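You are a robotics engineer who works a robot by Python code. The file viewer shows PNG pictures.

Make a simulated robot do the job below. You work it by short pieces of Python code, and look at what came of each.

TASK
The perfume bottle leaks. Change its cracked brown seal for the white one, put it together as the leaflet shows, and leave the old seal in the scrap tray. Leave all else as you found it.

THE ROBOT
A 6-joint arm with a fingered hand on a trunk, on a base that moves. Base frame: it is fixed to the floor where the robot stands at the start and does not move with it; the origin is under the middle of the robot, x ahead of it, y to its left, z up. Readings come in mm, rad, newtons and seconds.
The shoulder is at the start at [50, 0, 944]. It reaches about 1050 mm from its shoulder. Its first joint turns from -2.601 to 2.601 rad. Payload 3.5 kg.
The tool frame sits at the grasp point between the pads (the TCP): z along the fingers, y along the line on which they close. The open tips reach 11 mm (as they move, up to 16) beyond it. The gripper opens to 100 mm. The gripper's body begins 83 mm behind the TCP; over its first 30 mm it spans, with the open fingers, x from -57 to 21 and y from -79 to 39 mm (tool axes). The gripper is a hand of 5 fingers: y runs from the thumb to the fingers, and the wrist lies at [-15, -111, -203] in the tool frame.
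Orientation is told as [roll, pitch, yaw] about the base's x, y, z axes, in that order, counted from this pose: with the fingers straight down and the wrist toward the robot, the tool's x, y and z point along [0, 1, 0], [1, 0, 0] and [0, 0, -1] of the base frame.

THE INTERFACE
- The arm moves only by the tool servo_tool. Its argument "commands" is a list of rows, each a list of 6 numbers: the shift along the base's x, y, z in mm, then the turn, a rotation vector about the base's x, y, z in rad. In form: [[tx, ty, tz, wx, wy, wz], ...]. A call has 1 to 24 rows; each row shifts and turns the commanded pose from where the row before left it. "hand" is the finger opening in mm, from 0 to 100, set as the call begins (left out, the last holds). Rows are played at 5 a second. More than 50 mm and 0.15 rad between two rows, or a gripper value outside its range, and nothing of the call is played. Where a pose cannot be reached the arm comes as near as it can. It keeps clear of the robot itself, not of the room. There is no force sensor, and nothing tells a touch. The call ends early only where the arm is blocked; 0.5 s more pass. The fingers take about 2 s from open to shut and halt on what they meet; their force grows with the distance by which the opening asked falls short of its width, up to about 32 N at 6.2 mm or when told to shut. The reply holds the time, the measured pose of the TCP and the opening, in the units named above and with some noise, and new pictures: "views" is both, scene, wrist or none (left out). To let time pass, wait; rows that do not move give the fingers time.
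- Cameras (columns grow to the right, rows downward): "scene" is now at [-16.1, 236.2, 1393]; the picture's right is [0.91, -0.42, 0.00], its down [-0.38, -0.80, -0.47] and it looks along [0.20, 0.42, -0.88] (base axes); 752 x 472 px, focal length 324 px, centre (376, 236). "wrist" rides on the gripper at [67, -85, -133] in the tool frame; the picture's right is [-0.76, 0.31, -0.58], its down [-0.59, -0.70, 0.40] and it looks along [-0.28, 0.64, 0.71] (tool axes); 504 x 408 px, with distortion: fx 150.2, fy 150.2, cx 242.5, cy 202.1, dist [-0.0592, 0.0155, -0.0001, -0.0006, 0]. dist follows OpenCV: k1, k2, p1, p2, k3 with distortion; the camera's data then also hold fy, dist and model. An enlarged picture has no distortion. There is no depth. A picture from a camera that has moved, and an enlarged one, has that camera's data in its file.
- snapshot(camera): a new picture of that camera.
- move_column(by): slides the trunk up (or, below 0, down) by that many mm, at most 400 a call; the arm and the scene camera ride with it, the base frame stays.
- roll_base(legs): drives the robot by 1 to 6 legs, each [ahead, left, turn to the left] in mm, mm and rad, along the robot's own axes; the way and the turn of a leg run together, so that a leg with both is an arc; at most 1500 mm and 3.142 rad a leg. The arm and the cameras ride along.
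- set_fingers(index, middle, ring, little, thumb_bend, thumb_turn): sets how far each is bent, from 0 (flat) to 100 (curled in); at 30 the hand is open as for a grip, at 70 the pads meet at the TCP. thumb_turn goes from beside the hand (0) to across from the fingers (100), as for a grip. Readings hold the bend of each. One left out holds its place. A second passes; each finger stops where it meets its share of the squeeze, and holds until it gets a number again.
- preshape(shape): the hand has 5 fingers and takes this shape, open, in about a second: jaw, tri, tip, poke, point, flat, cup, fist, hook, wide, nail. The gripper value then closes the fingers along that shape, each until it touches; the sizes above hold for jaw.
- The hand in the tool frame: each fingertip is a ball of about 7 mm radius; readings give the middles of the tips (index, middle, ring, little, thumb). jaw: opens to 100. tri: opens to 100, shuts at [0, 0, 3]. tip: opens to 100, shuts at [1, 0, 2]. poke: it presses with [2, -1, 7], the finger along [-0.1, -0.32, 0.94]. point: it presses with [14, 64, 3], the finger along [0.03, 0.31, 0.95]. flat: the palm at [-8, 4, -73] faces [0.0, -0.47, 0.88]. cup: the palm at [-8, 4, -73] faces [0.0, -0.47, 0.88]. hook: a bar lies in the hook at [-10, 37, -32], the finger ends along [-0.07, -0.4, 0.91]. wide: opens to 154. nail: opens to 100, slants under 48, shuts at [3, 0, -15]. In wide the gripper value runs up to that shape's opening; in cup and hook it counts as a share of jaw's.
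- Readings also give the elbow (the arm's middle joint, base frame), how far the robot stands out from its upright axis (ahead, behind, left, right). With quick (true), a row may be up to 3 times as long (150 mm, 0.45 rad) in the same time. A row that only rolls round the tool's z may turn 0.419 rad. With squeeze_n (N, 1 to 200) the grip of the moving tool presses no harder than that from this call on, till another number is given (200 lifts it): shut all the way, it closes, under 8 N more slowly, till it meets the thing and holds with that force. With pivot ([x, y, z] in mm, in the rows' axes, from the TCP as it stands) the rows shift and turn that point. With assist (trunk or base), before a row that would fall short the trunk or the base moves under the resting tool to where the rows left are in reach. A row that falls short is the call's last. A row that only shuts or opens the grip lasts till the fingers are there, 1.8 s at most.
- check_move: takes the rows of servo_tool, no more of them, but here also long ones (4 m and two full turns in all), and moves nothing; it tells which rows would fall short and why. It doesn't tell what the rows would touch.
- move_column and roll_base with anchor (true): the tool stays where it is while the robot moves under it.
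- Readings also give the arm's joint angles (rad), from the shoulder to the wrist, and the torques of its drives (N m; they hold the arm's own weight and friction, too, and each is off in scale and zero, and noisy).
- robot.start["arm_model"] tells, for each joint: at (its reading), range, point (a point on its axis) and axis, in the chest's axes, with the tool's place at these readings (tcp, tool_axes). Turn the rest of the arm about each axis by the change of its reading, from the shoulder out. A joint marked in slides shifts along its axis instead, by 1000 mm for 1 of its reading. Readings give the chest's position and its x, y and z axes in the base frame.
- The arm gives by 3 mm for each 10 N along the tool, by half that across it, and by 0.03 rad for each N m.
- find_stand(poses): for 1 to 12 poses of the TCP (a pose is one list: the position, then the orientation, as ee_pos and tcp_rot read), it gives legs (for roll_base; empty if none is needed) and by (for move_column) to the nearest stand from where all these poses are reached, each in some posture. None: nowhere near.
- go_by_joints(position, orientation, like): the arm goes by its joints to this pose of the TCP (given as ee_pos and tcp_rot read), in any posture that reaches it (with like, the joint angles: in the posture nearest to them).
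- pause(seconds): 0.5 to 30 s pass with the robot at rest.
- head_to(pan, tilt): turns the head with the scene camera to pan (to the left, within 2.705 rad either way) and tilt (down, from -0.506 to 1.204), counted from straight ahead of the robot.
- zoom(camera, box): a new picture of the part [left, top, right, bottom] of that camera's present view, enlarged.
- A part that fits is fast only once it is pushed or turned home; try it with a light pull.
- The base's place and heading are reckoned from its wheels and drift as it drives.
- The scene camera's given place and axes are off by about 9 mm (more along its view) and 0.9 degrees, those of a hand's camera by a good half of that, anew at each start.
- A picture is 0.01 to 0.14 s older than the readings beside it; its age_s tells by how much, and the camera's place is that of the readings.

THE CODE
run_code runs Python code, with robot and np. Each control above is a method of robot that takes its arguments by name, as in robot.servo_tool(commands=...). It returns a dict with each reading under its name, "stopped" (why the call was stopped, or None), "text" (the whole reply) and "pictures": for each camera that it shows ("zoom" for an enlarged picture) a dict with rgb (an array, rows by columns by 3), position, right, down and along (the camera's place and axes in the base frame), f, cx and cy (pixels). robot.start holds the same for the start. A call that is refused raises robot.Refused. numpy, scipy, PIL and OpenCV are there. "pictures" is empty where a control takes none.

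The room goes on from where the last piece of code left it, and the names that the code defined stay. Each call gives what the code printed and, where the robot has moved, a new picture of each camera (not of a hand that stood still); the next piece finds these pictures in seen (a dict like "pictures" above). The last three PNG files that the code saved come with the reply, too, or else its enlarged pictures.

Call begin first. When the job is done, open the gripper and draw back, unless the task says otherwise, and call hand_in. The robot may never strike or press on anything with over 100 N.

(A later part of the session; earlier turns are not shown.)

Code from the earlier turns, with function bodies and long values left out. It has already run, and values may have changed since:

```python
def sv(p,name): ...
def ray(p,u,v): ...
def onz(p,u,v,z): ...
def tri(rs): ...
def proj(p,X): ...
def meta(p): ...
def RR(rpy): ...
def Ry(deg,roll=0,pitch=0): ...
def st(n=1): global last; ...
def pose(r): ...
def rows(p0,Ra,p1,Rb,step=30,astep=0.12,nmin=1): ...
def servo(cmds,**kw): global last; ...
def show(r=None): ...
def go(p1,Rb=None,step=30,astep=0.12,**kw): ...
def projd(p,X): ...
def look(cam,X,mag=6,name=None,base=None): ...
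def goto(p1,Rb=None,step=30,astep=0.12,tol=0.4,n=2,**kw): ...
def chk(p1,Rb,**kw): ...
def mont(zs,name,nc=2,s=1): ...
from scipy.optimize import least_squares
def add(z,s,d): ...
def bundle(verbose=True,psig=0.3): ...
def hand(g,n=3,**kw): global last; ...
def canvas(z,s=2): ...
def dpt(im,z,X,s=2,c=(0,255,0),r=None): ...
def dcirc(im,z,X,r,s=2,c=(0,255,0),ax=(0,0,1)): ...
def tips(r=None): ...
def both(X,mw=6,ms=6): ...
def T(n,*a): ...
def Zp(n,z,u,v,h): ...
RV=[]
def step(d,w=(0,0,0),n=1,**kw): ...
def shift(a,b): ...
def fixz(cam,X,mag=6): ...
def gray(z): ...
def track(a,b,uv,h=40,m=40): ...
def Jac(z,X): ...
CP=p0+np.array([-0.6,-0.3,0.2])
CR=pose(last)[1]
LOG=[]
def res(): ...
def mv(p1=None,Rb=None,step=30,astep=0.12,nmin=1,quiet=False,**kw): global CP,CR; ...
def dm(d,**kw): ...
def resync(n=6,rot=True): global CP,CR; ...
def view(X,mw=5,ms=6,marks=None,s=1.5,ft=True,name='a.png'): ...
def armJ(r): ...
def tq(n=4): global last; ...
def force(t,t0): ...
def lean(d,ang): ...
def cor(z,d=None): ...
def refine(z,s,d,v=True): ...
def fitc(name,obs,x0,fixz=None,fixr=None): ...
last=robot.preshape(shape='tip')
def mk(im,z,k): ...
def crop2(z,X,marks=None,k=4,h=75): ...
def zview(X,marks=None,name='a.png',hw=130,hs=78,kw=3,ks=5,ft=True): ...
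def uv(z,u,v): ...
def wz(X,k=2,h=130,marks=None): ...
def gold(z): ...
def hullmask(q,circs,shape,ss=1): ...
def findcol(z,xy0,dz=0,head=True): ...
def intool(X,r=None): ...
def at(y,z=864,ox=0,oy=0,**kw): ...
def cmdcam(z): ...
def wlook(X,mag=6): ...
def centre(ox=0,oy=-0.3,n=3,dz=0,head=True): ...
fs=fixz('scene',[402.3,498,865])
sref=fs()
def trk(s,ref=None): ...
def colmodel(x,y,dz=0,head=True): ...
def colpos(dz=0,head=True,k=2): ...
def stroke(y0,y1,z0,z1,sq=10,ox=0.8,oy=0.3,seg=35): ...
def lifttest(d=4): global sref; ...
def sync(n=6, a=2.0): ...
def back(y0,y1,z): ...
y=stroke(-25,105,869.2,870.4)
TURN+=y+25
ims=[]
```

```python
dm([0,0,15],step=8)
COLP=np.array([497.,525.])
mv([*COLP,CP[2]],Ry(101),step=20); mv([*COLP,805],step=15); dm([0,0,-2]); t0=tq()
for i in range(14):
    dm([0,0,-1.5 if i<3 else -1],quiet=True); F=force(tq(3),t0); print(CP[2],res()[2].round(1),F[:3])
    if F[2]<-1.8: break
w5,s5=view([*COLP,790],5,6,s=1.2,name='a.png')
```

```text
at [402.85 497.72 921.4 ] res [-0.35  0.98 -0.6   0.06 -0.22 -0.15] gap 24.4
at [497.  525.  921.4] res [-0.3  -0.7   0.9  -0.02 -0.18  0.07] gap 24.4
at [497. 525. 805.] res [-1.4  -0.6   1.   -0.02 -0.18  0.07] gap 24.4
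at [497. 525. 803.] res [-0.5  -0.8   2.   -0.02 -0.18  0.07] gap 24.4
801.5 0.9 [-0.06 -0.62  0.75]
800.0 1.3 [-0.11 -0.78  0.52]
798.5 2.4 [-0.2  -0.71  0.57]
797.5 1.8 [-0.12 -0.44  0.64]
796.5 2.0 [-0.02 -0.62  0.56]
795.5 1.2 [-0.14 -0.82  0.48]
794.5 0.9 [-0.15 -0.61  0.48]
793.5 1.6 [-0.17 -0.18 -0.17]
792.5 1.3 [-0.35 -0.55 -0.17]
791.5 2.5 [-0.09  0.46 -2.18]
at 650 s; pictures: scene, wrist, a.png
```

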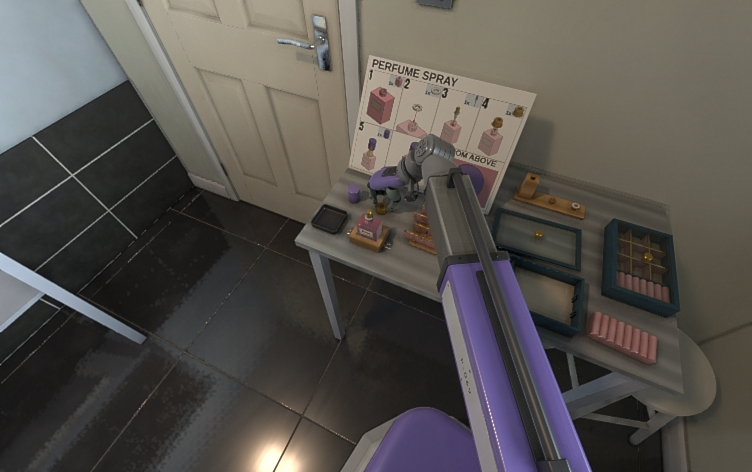

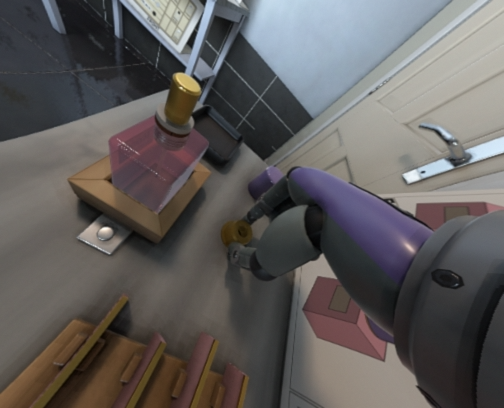

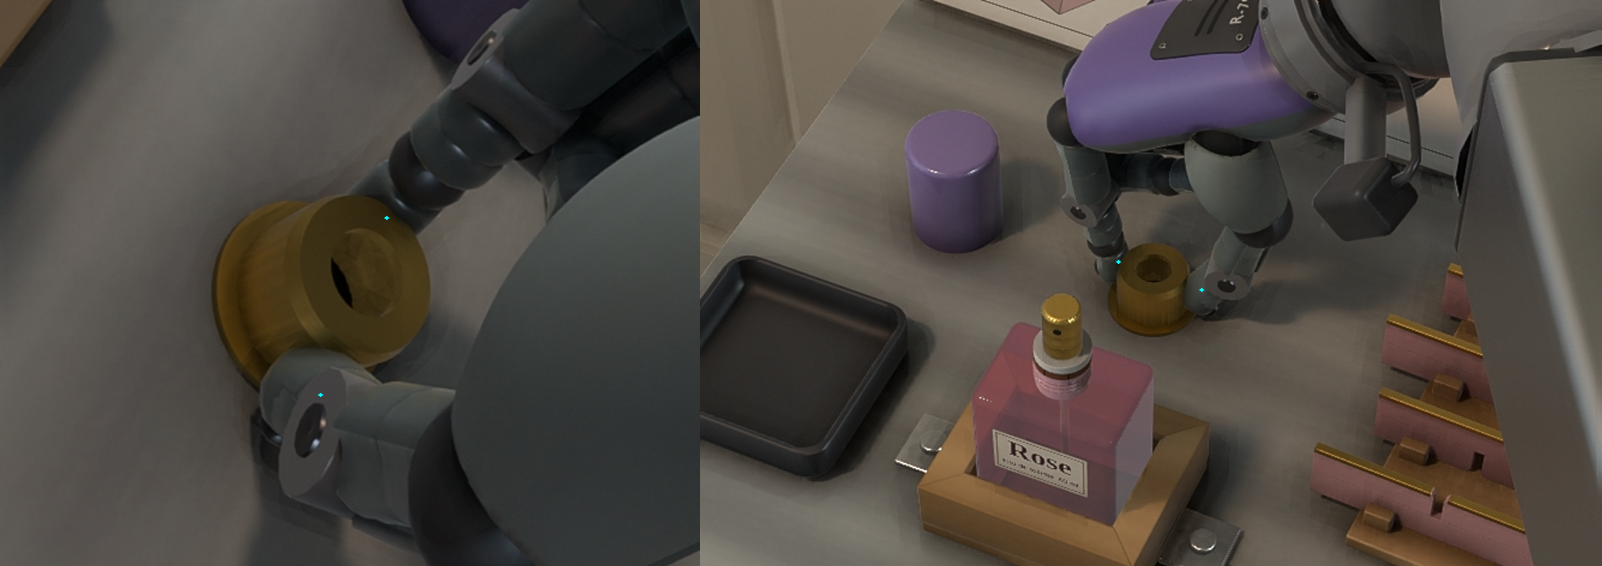

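```python
resync(10,rot=False)
dm([0,0,0.7]); hand(32,4); hand(42,3)
N0=look('wrist',[401,498,862],5); mont([N0],'c.png',1,2)
dm([0,0,35],step=8); mv([*COLP,915]); 
mv([401,498,905],Ry(101)); st(); A1=look('wrist',[401,498,845],4); A1z=look('wrist',[401,498,865],6); A0=look('scene',[401,498,850],6)
mv([401,498,905],Ry(5)); st(); A2=look('wrist',[401,498,845],4); A2z=look('wrist',[401,498,865],6)
mont([A1],'a.png',1,2);mont([A2],'b.png',1,2)
```

```text
resync [-0.4   0.26  1.6  -0.02 -0.18  0.07]
at [496.6  525.26 793.8 ] res [ 0.3  -0.06  0.4  -0.02 -0.18  0.07] gap 24.6
at [496.6  525.26 828.8 ] res [ 0.5  -1.16 -1.4  -0.   -0.29  0.07] gap 41.7
at [497. 525. 915.] res [ 1.7  -1.   -0.6  -0.   -0.29  0.07] gap 41.7
at [401. 498. 905.] res [ 1.9   1.6  -0.8  -0.   -0.29  0.07] gap 41.7
at [401. 498. 905.] res [-0.7  -0.2   0.    0.12 -0.05  0.04] gap 41.7
at 661 s; pictures: scene, wrist, c.png, a.png, b.png
```

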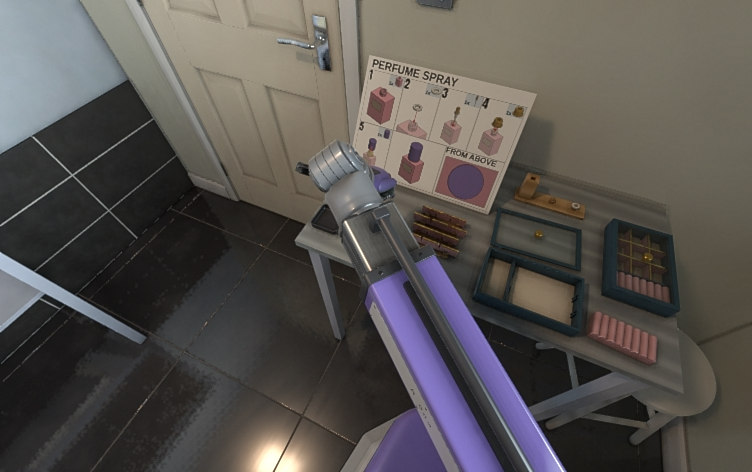

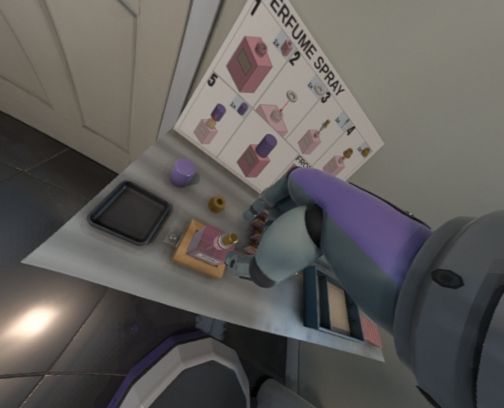

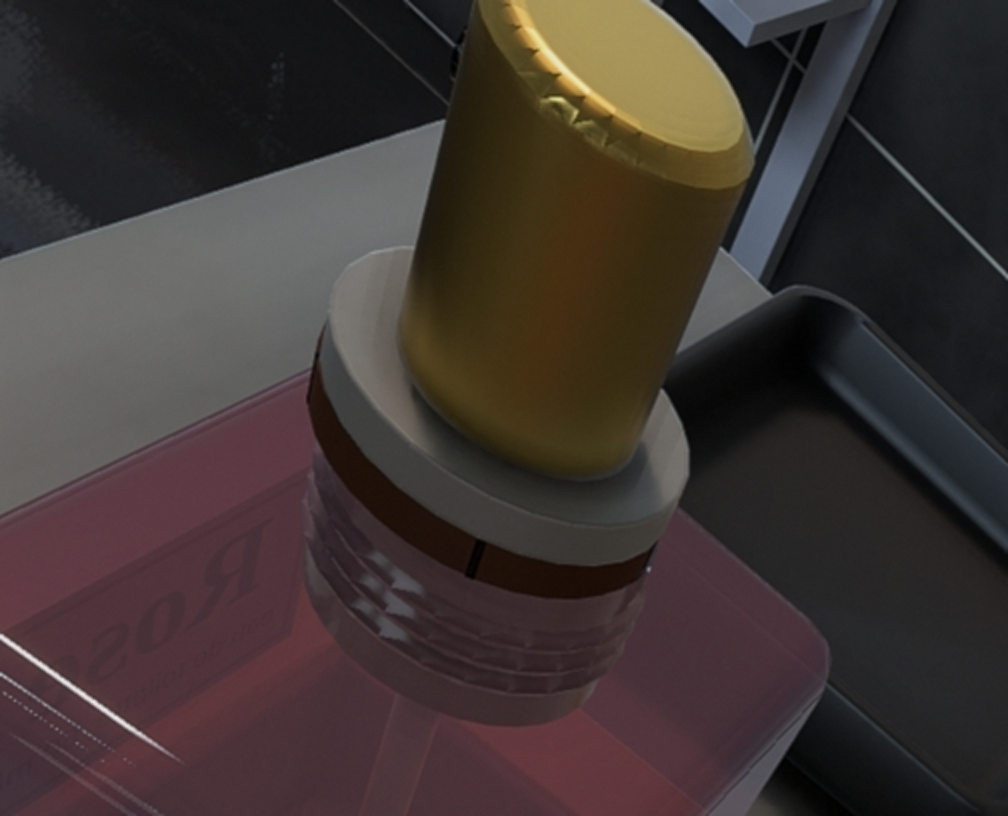

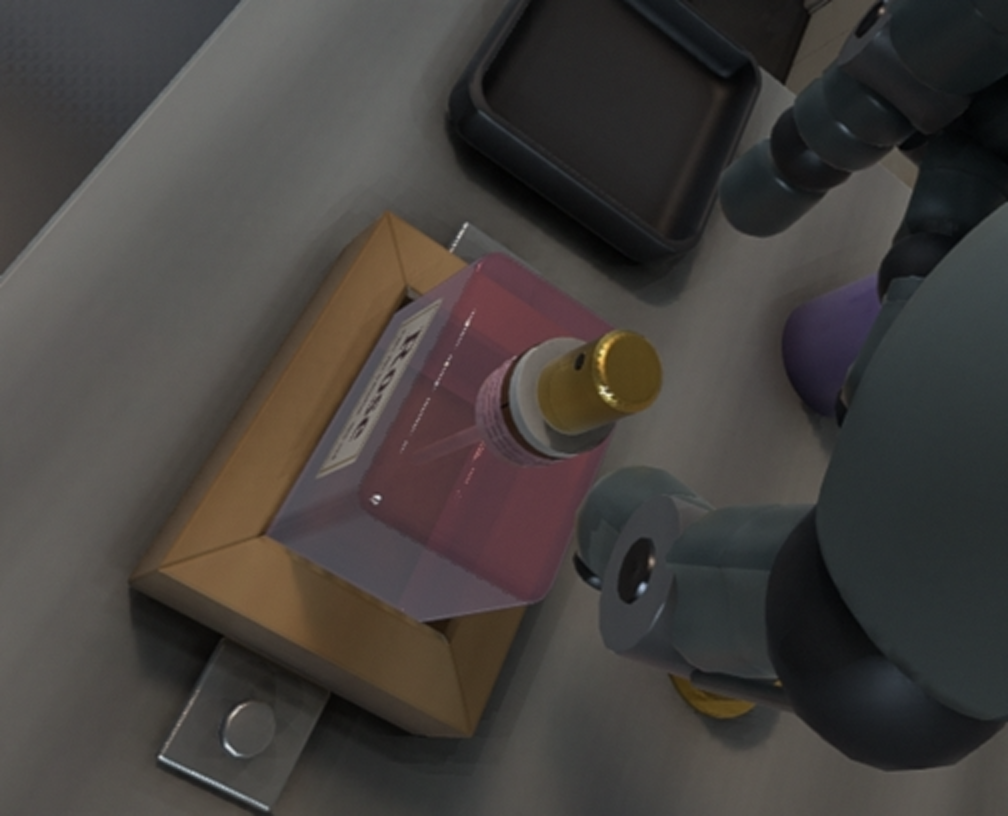

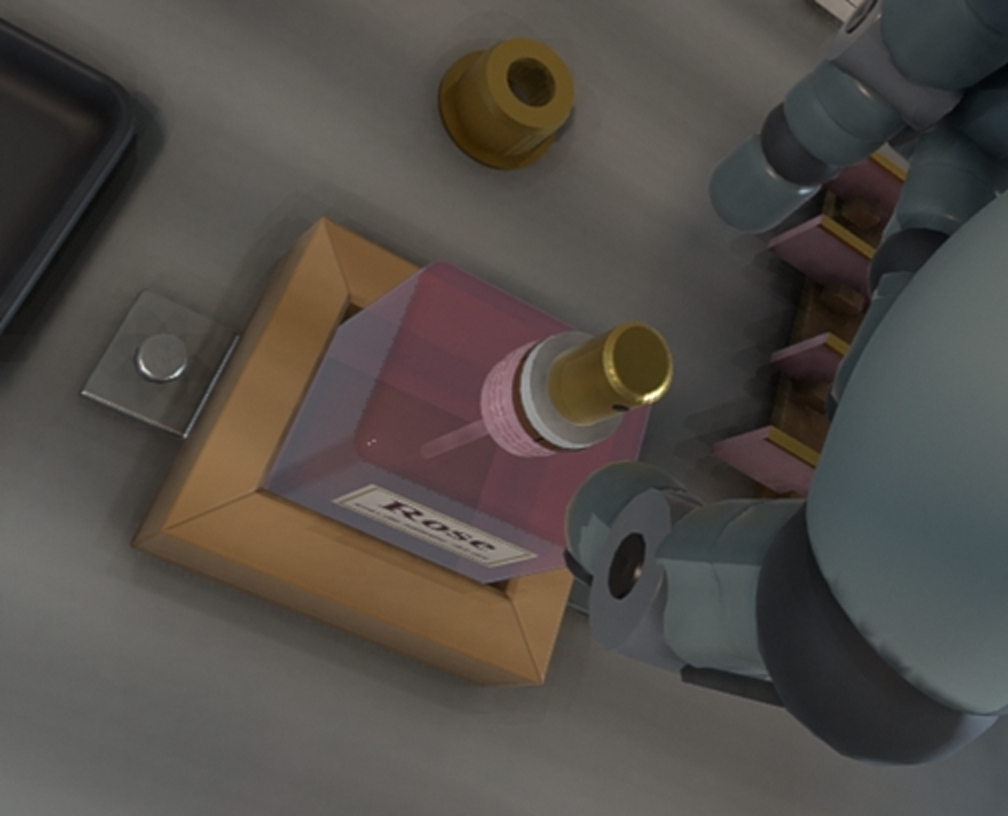

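```python
refine(A1,2,dict(FL=(389,211),FR=(154,570),BR=(472,736),sR=(251,728),pRf=(160,759),pRb=(269,809),pLf=(467,224),iFR=(266,533),iFL=(406,284)))
refine(A2,2,dict(BL=(323,217),FL=(163,529),FR=(543,683),sL=(163,356),pLf=(83,392),pLb=(144,290),iFL=(259,489),iBL=(350,298),iFR=(510,596)))
ph2=fitc('head',[(A1,2,[(625,329),(662,373),(632,413),(595,368)]),(A2,2,[(635,322),(673,364),(640,406),(603,360)])],[402,498,880,6])
pf=fitc('pflange',[(A1,2,[(520,385),(530,355),(560,338),(535,435),(570,454),(605,440)]),(A2,2,[(529,385),(540,350),(570,332),(545,430),(580,446),(615,428)])],[402,498,862,9])
n1=fitc('N0 flange top',[(N0,2,[(329,310),(350,265),(400,247),(345,375),(400,440),(480,495),(560,522),(620,525),(670,505),(690,465),(670,395)])],[402,498,862,9],fixz=pf[2])
def fitz(name,z,s,pts,xy,r0,fixr=False):
    def f(x): return [np.linalg.norm(onz(cor(z),u/s,v/s,x[0])[:2]-xy)-x[1] for u,v in pts]
    o=least_squares(f,[860,r0]); print(name,o.x,np.sqrt(np.mean(o.fun**2)))
fitz('flange bottom',N0,2,[(322,360),(350,430),(420,505),(480,540),(560,563),(620,562),(655,545)],n1[:2],9)
fitz('seal bottom',N0,2,[(310,410),(340,475),(400,535),(470,578),(550,597),(610,592),(645,572)],n1[:2],9)
fitz('neck base',N0,2,[(305,590),(340,650),(400,695),(470,720),(530,726),(580,708)],n1[:2],9)
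T('tube end',(A1,414/2,460/2),(A2,424/2,453/2))
fitc('white seal',[(RV[0][1],1.5,[(1126-756,420),(1140-756,375),(1170-756,358),(1200-756,375),(1209-756,405),(1195-756,448),(1163-756,466),(1135-756,452)]),(RV[2][1],1.5,[(1175-756,283),(1212-756,241),(1253-756,283),(1213-756,326)])],[791,106,798,9])
fitc('white seal hole',[(RV[0][1],1.5,[(1148-756,415),(1170-756,383),(1191-756,408),(1167-756,438)]),(RV[2][1],1.5,[(1194-756,283),(1213-756,261),(1233-756,282),(1214-756,304)])],[791,106,798,4],fixz=798.1)
fitc('post hole',[(RV[2][0],1.5,[(247,212),(359,211),(353,293),(228,298)])],[766,232,847,7],fixz=846.5)
mont([A1z,A2z],'a.png',2,1.6)
```

```text
fix [-0.42  0.43  0.64] [-0.05 -0.07  0.12] rms 0.9605464378113382
fix [-1.15  0.23 -0.06] [-0.07 -0.05  0.16] rms 0.2989006870972818
head [401.6  497.15 882.81   6.32] rms 0.21
pflange [401.64 497.24 864.4    9.34] rms 0.15
N0 flange top [401.27 498.07 864.4    9.71] rms 0.15
flange bottom [861.33   9.55] 0.11050842379349687
seal bottom [858.65   9.68] 0.08345731043689132
neck base [846.88   9.42] 0.3754921355955122
tube end [401.77 496.92 800.02] [0.1 0.1]
white seal [792.07 106.   796.74   9.97] rms 0.43
white seal hole [791.58 106.71 798.1    5.06] rms 0.52
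post hole [765.51 233.14 846.5    8.36] rms 0.06
at 661 s; pictures: a.png
```

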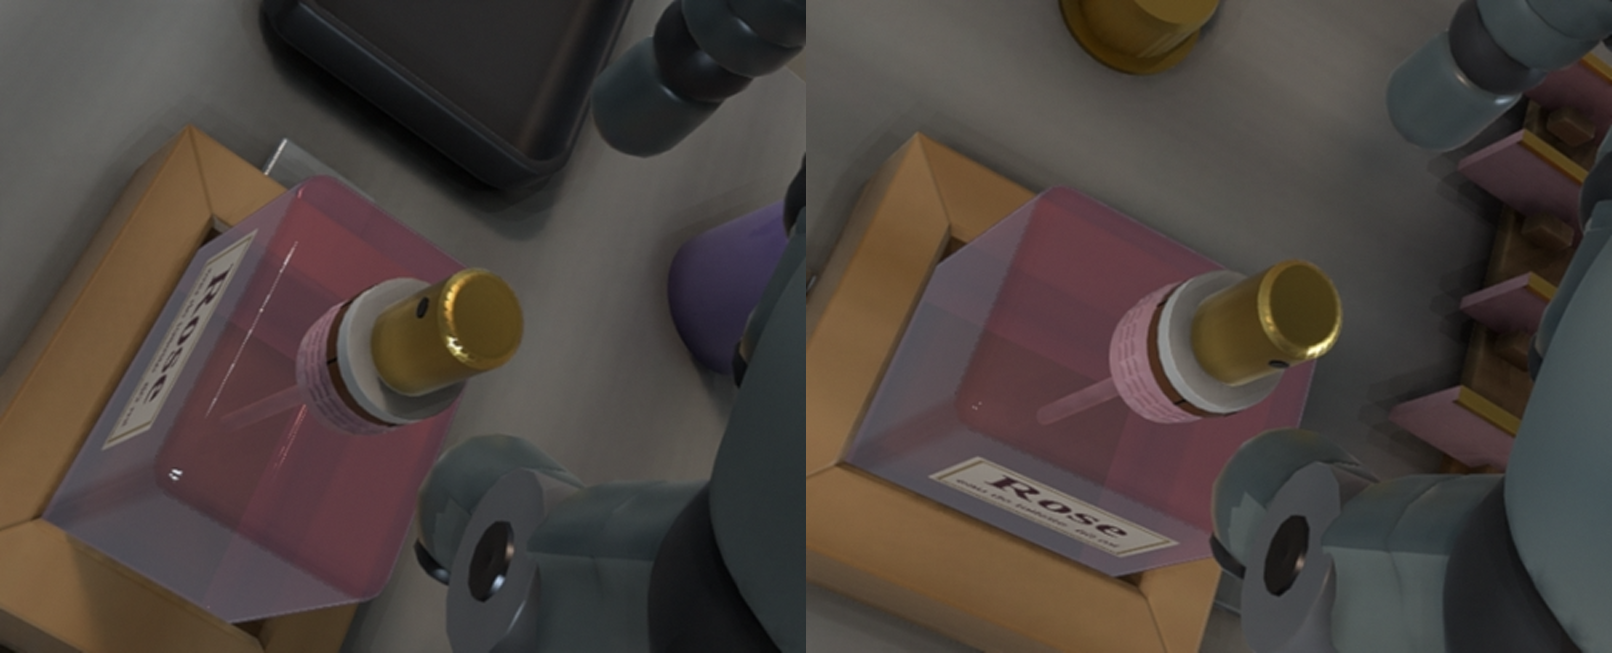

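```python
BC=np.array([401.6,497.2])
def findm(z,model,xy0,G=None):
    q=cor(z); G=gold(z) if G is None else G; best=np.array(xy0,float)
    for stp,n in ((1.5,4),(0.5,3),(0.15,3)):
        c=[(float((hullmask(q,model(best[0]+i*stp,best[1]+j*stp),G.shape)*(G-0.15)).sum()),i,j) for i in range(-n,n+1) for j in range(-n,n+1)]
        s,i,j=max(c); best=best+stp*np.array([i,j])
    return best
def headm(zt): return lambda x,y:[[((x,y,zt-18.3),5.6),((x,y,zt-17.3),6.3),((x,y,zt-1),6.3),((x,y,zt),5.3)]]
def headpos(zt=883.2):
    w=wlook([*CP[:2],CP[2]-4]); xy=findm(w,headm(zt),CP[:2])
    def m(im,z,k):
        dcirc(im,z,[*xy,zt-0.5],6.2,k); dcirc(im,z,[*xy,zt-18.8],9.5,k)
    return xy,(CR.T@(np.r_[xy,CP[2]]-CP))[:2],crop2(w,[*CP[:2],CP[2]-4],m,2,130)[0]
def centreh(ox,oy,zt=883.2,n=4):
    for i in range(n):
        xy,tl,im=headpos(zt); print('head',xy,tl)
        e=tl-[ox,oy]
        if np.abs(e).max()<0.4 or i==n-1: break
        dm((CR[:,0]*e[0]+CR[:,1]*e[1])*0.8,quiet=True)
    return im
LOG.clear()
for y in (25,45,65,85,101): mv([*BC,905],Ry(y),quiet=True)
hand(30,3)
for z in (898,892,886,881,878): mv([*BC,z],quiet=True)
resync(10); mv([*BC,878],Ry(101))
hand(22,3)
im=centreh(0.5,-0.2)
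w,s=zview([*BC,872])
```

```text
resync [-0.71  0.42 -0.37 -0.05 -0.16  0.2 ]
at [401.6 497.2 878. ] res [ 0.7   0.    0.1   0.01 -0.06 -0.22] gap 32.5
head [400.95 500.05] [0.09 2.92]
head [400.79 501.21] [0.35 1.6 ]
head [400.63 504.5 ] [-0.    3.41]
head [400.48 506.91] [0.09 2.92]
at 675 s; pictures: scene, wrist, a.png
```

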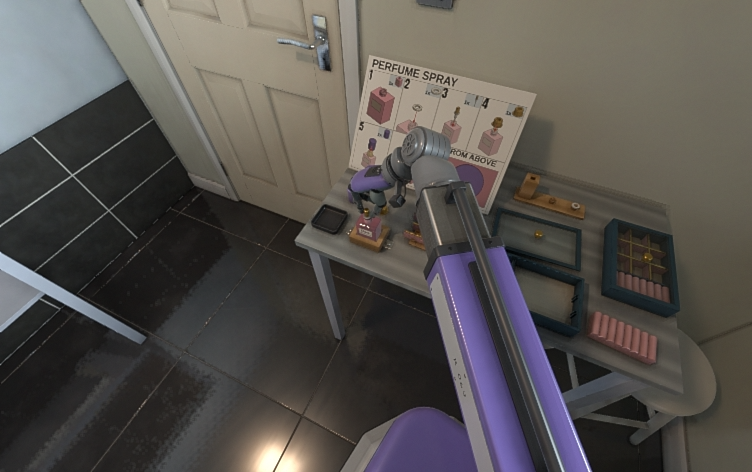

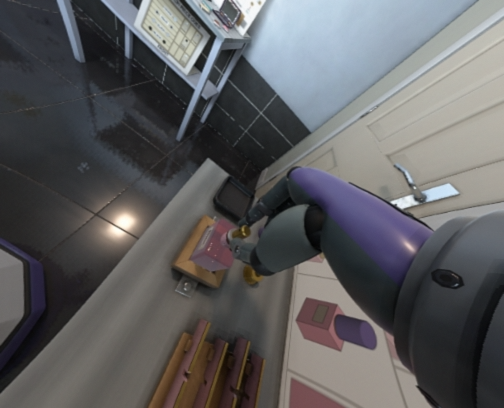

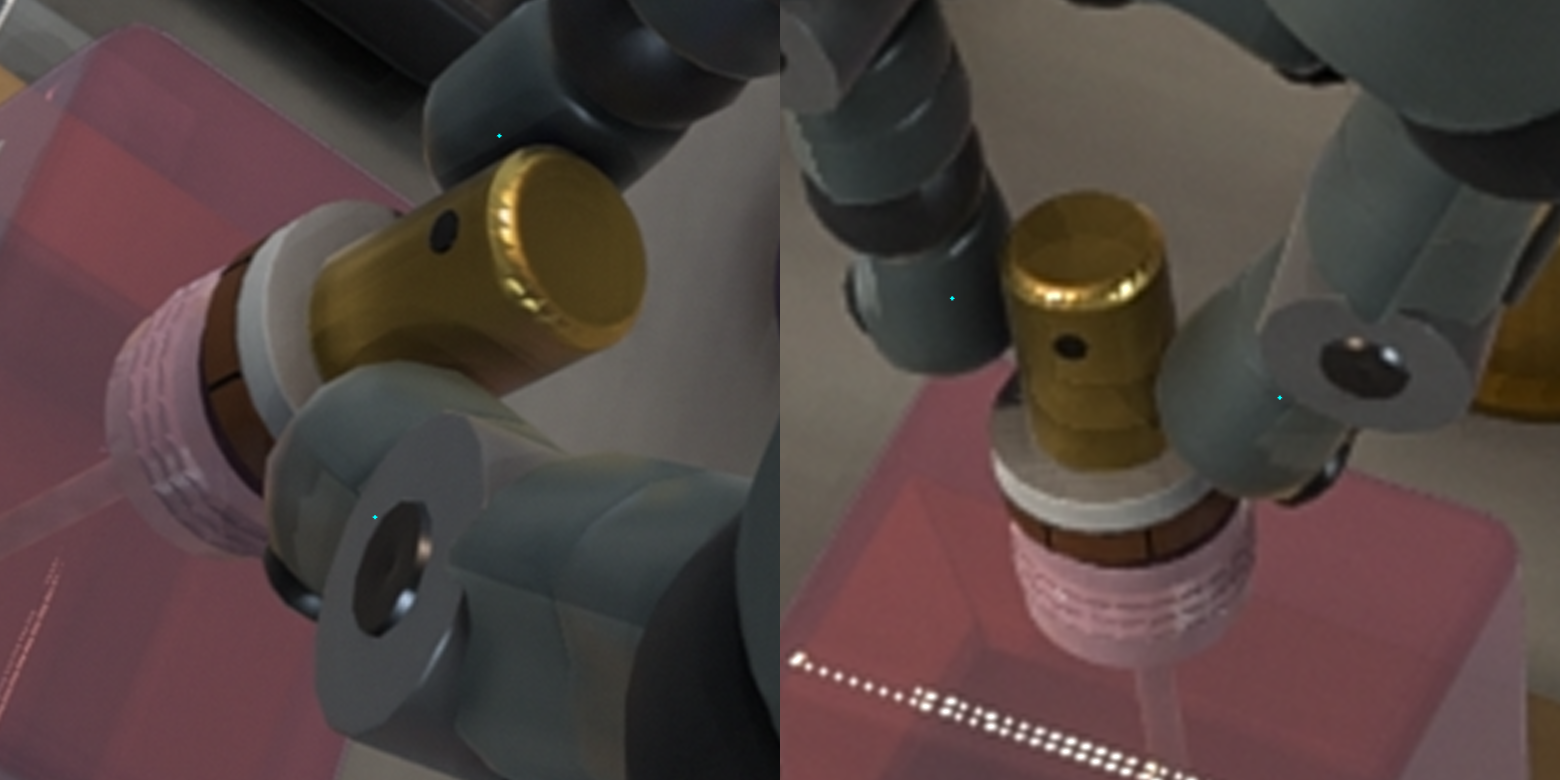

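```python
print(last['finger_gap'],last['fingertips'],last['bend'],res())
mv([*BC,878],Ry(101),step=2); 
w,s=zview([*BC,872],name='a.png'); print(last['finger_gap'],last['fingertips'])
hand(32,5); print(last['finger_gap'],last['fingertips'])
w,s=zview([*BC,872],name='b.png')
```

```text
11.1 [[1.5, 12.9, 2.8], [-9.5, -12.9, -35.0], [-23.5, -17.7, -43.8], [-33.1, -15.9, -51.1], [0.1, -14.2, 2.7]] [65.0, 93.0, 95.0, 97.0, 65.0, 100.0] [ 0.27 -1.56 -0.4  -0.1  -0.08 -0.33]
at [401.6 497.2 878. ] res [ 0.2  -1.   -1.2   0.01 -0.06 -0.33] gap 10.5
10.5 [[1.5, 12.9, 2.8], [-9.5, -12.9, -35.0], [-23.5, -17.7, -43.8], [-33.1, -15.9, -51.1], [-0.2, -14.1, 3.4]]
27.0 [[-0.5, 22.8, 4.7], [-9.1, -11.8, -31.2], [-24.6, -16.4, -40.8], [-33.4, -16.4, -48.5], [-0.2, -23.3, 3.1]]
at 682 s; pictures: scene, wrist, a.png, b.png
```

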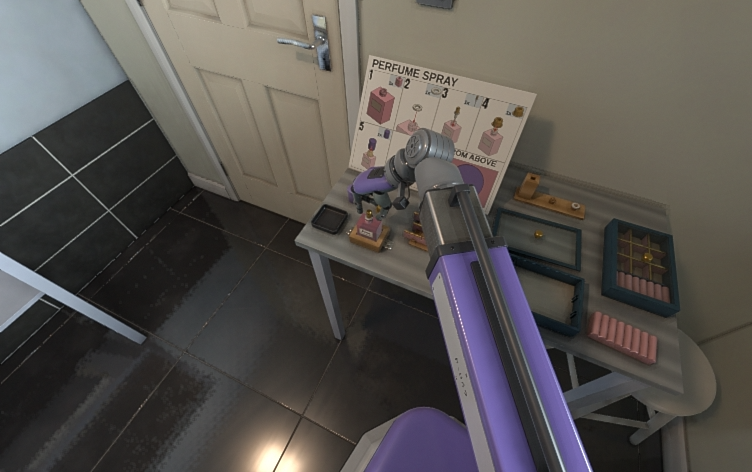

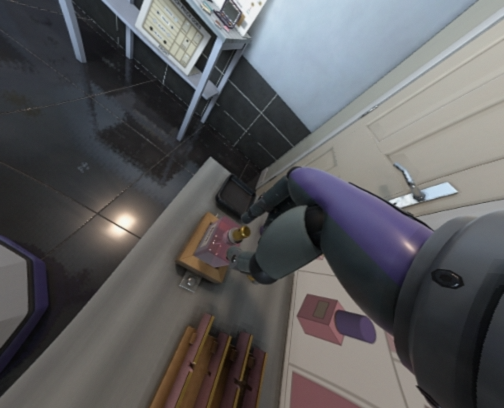

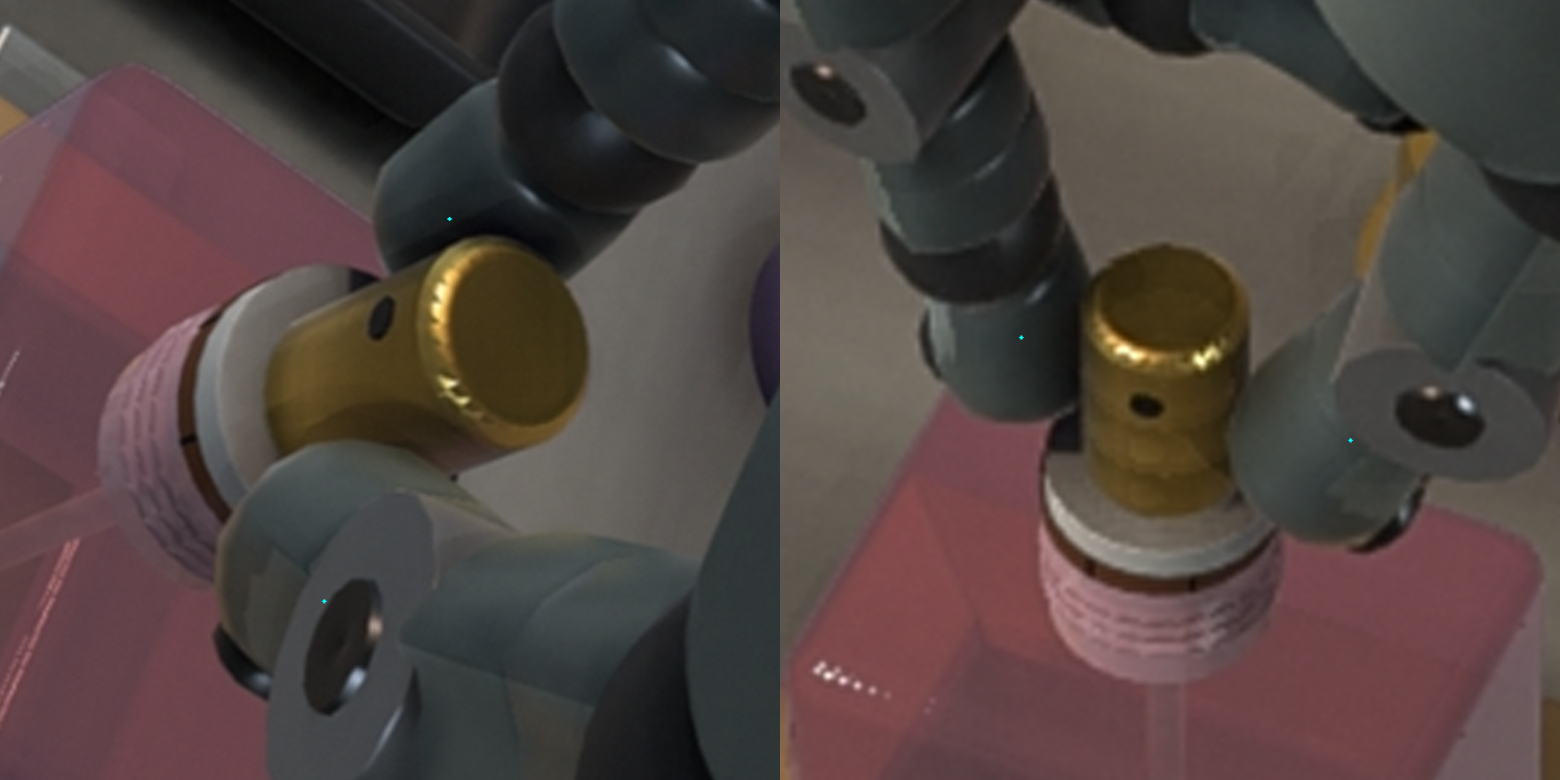

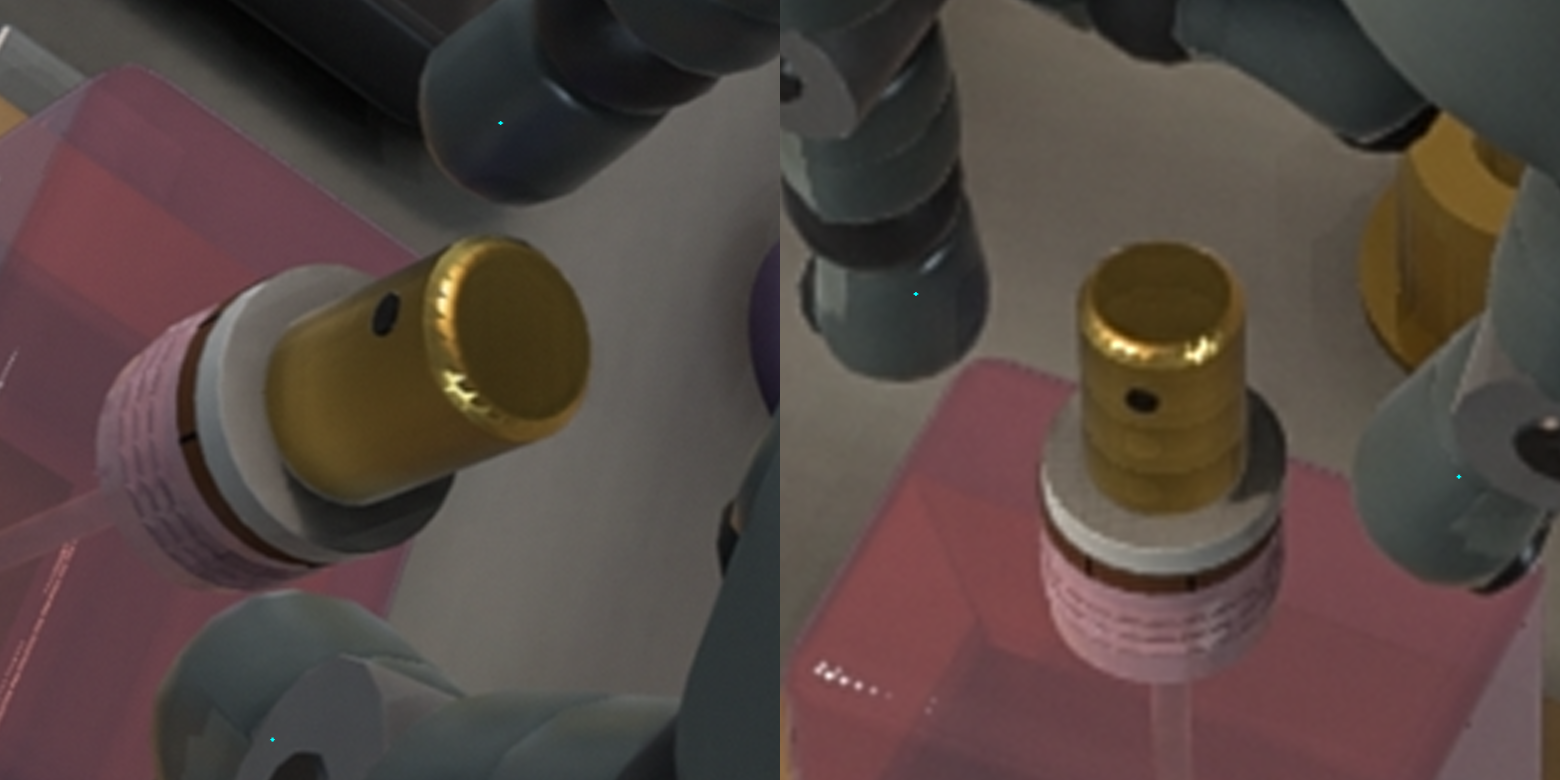

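```python
dm([0,0,35],step=8)
for g,sq in ((30,10),(22,10),(30,10),(22,10),(30,200),(22,200),(30,3),(24,3)):
    o=[]
    hand(g,1,squeeze_n=sq)
    for i in range(4):
        o.append((last['finger_gap'],last['fingertips'][0][1],last['fingertips'][4][1])); st()
    print(g,sq,o,last['time'])
```

```text
at [401.6 497.2 913. ] res [-0.9  -2.3   0.   -0.09 -0.13 -0.33] gap 27.0
30 10 [(27.0, 22.2, -23.2), (26.9, 22.2, -23.2), (26.9, 22.2, -23.2), (26.9, 22.2, -23.2)] 685.8
22 10 [(21.9, 17.8, -19.1), (21.9, 17.8, -18.6), (21.9, 17.8, -18.6), (21.9, 17.8, -18.6)] 688.7
30 10 [(33.0, 22.8, -23.4), (33.1, 22.8, -23.4), (33.1, 22.8, -23.4), (33.1, 22.8, -23.4)] 691.4
22 10 [(20.9, 18.4, -19.6), (21.7, 18.4, -19.6), (21.7, 18.4, -19.6), (21.7, 18.4, -19.6)] 695.0
30 200 [(31.6, 22.6, -23.6), (31.8, 22.6, -23.6), (31.8, 22.6, -23.6), (31.8, 22.6, -23.6)] 697.7
22 200 [(20.7, 16.3, -18.4), (21.9, 18.3, -18.4), (21.9, 18.3, -18.4), (21.9, 18.3, -18.4)] 700.9
30 3 [(32.2, 21.2, -23.4), (32.7, 21.2, -23.4), (32.7, 21.2, -23.4), (32.7, 21.2, -23.4)] 703.6
24 3 [(26.0, 16.0, -16.8), (27.6, 19.3, -19.1), (26.8, 18.2, -19.1), (27.4, 18.0, -19.1)] 706.8
at 707 s; pictures: scene, wrist
```

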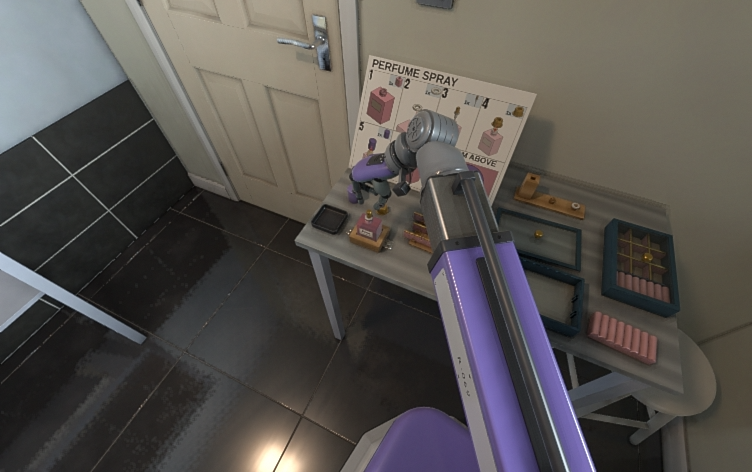

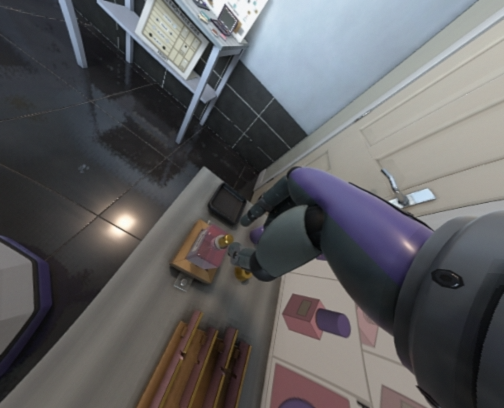

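```python
hand(34,3,squeeze_n=7); LOG.clear()
for z in (905,898,892,886,881,878): mv([*BC,z],quiet=True)
resync(6); mv([*BC,878],Ry(101))
im=centreh(0.5,1.1); ims=[im]
hand(0,2,squeeze_n=7); hand(0,3); print(last['finger_gap'],last['fingertips'])
xy,tl,im=headpos(); print(xy,tl); ims.append(im); mont(ims,'b.png',2)
sref=fs(); t0=tq(3); dm([0,0,6],step=2); s=fs(); print(track(sref,s,(360,325),22,20),force(tq(3),t0))
w,s=zview([*BC,872],name='a.png')
```

```text
resync [-0.43 -0.78 -0.78 -0.03 -0.06 -0.33]
at [401.6 497.2 878. ] res [-0.9   0.5   1.7  -0.1  -0.08  0.18] gap 36.5
head [401.45 498.85] [-0.17  1.65]
head [401.19 497.88] [0.81 0.31]
head [400.27 497.21] [1.59 0.46]
head [400.16 497.55] [0.76 1.32]
19.7 [[0.9, 19.0, 4.1], [-8.3, -14.9, -48.1], [-23.2, -19.2, -55.1], [-32.3, -17.1, -62.4], [1.0, -4.1, 1.0]]
[398.66 504.35] [0.94 8.28]
at [401.16 496.4  884.  ] res [-0.56  0.1   1.5  -0.1  -0.08  0.18] gap 18.9
[ 0.42 -0.07] [ 0.14 -0.46  0.55  0.   -0.02  0.01]
at 720 s; pictures: scene, wrist, b.png, a.png
```

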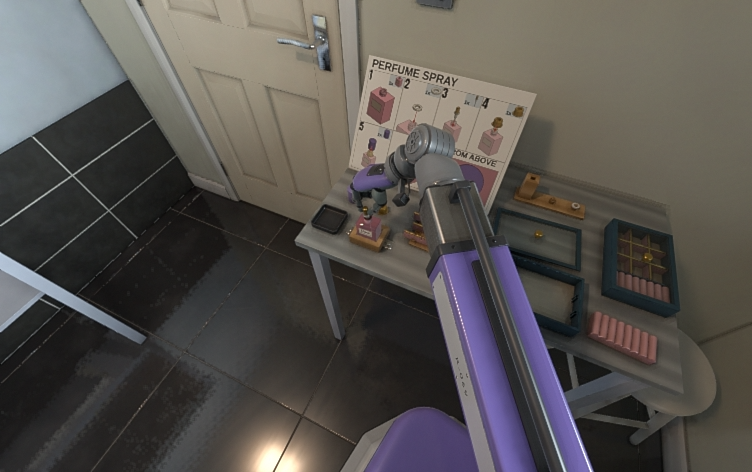

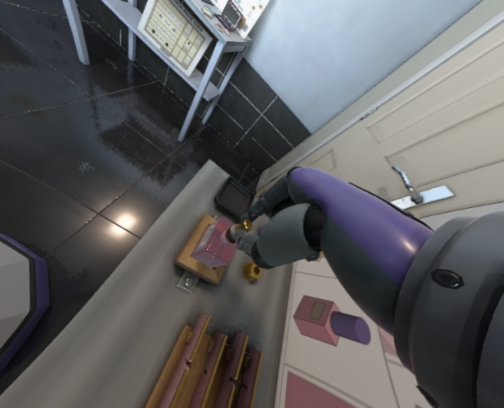

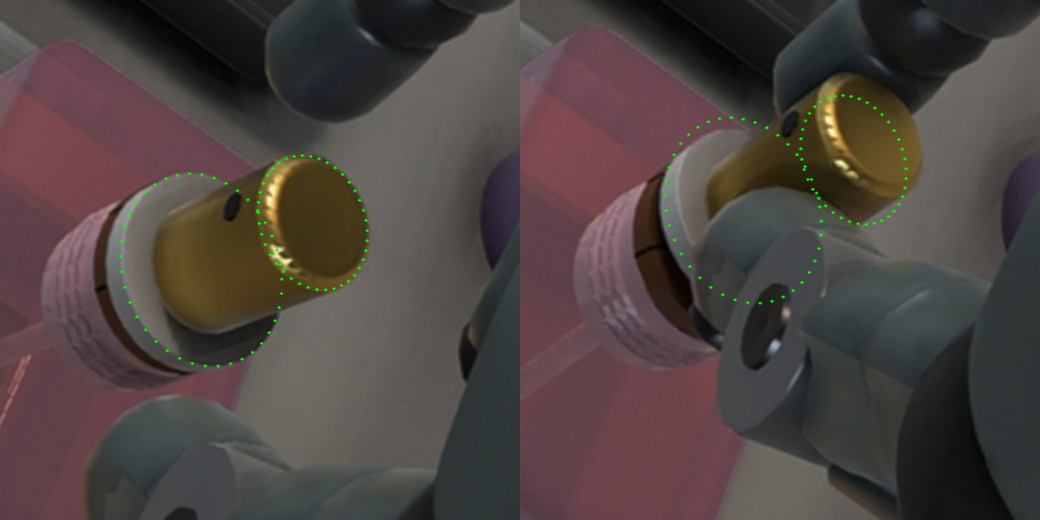

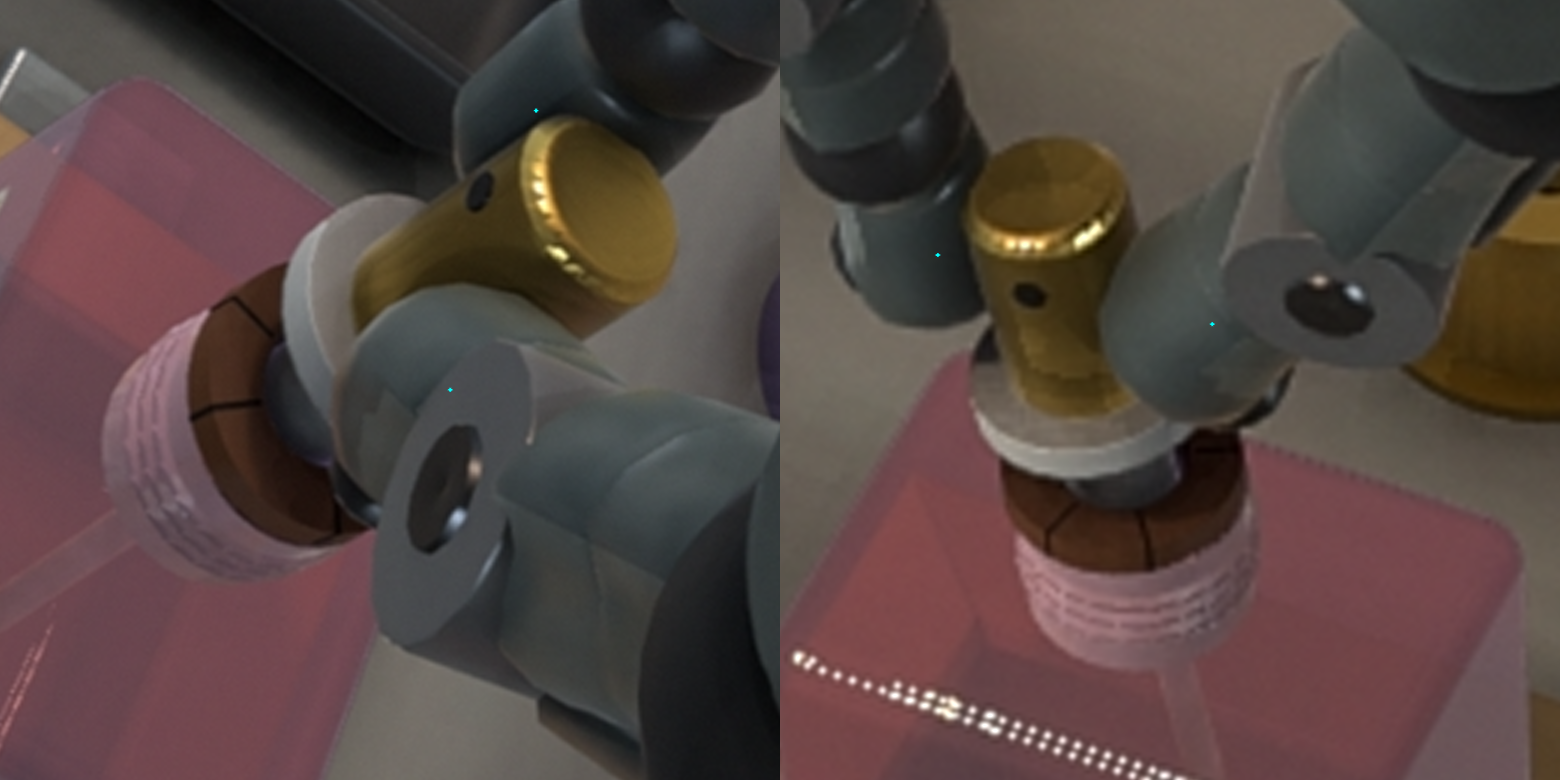

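```python
dm(-CR[:,1]*7,step=1.5); print(last['fingertips'])
w,s=zview([*BC,872],name='a.png')
dm([0,0,-6.5],step=2); print(last['fingertips'])
w,s=zview([*BC,872],name='b.png')
```

```text
at [402.5  489.53 884.  ] res [-0.7  -0.23  0.   -0.1  -0.08  0.18] gap 18.8
[[0.9, 19.0, 4.1], [-7.7, -15.0, -49.4], [-23.2, -19.2, -55.1], [-32.3, -17.1, -62.4], [1.2, -2.8, 0.8]]
at [402.5  489.53 877.5 ] res [ 0.8  -0.83  1.4   0.01 -0.06  0.18] gap 18.8
[[0.9, 19.0, 4.1], [-7.7, -15.0, -49.4], [-23.2, -19.2, -55.1], [-32.3, -17.1, -62.4], [1.2, -2.8, 0.8]]
at 722 s; pictures: scene, wrist, a.png, b.png
```

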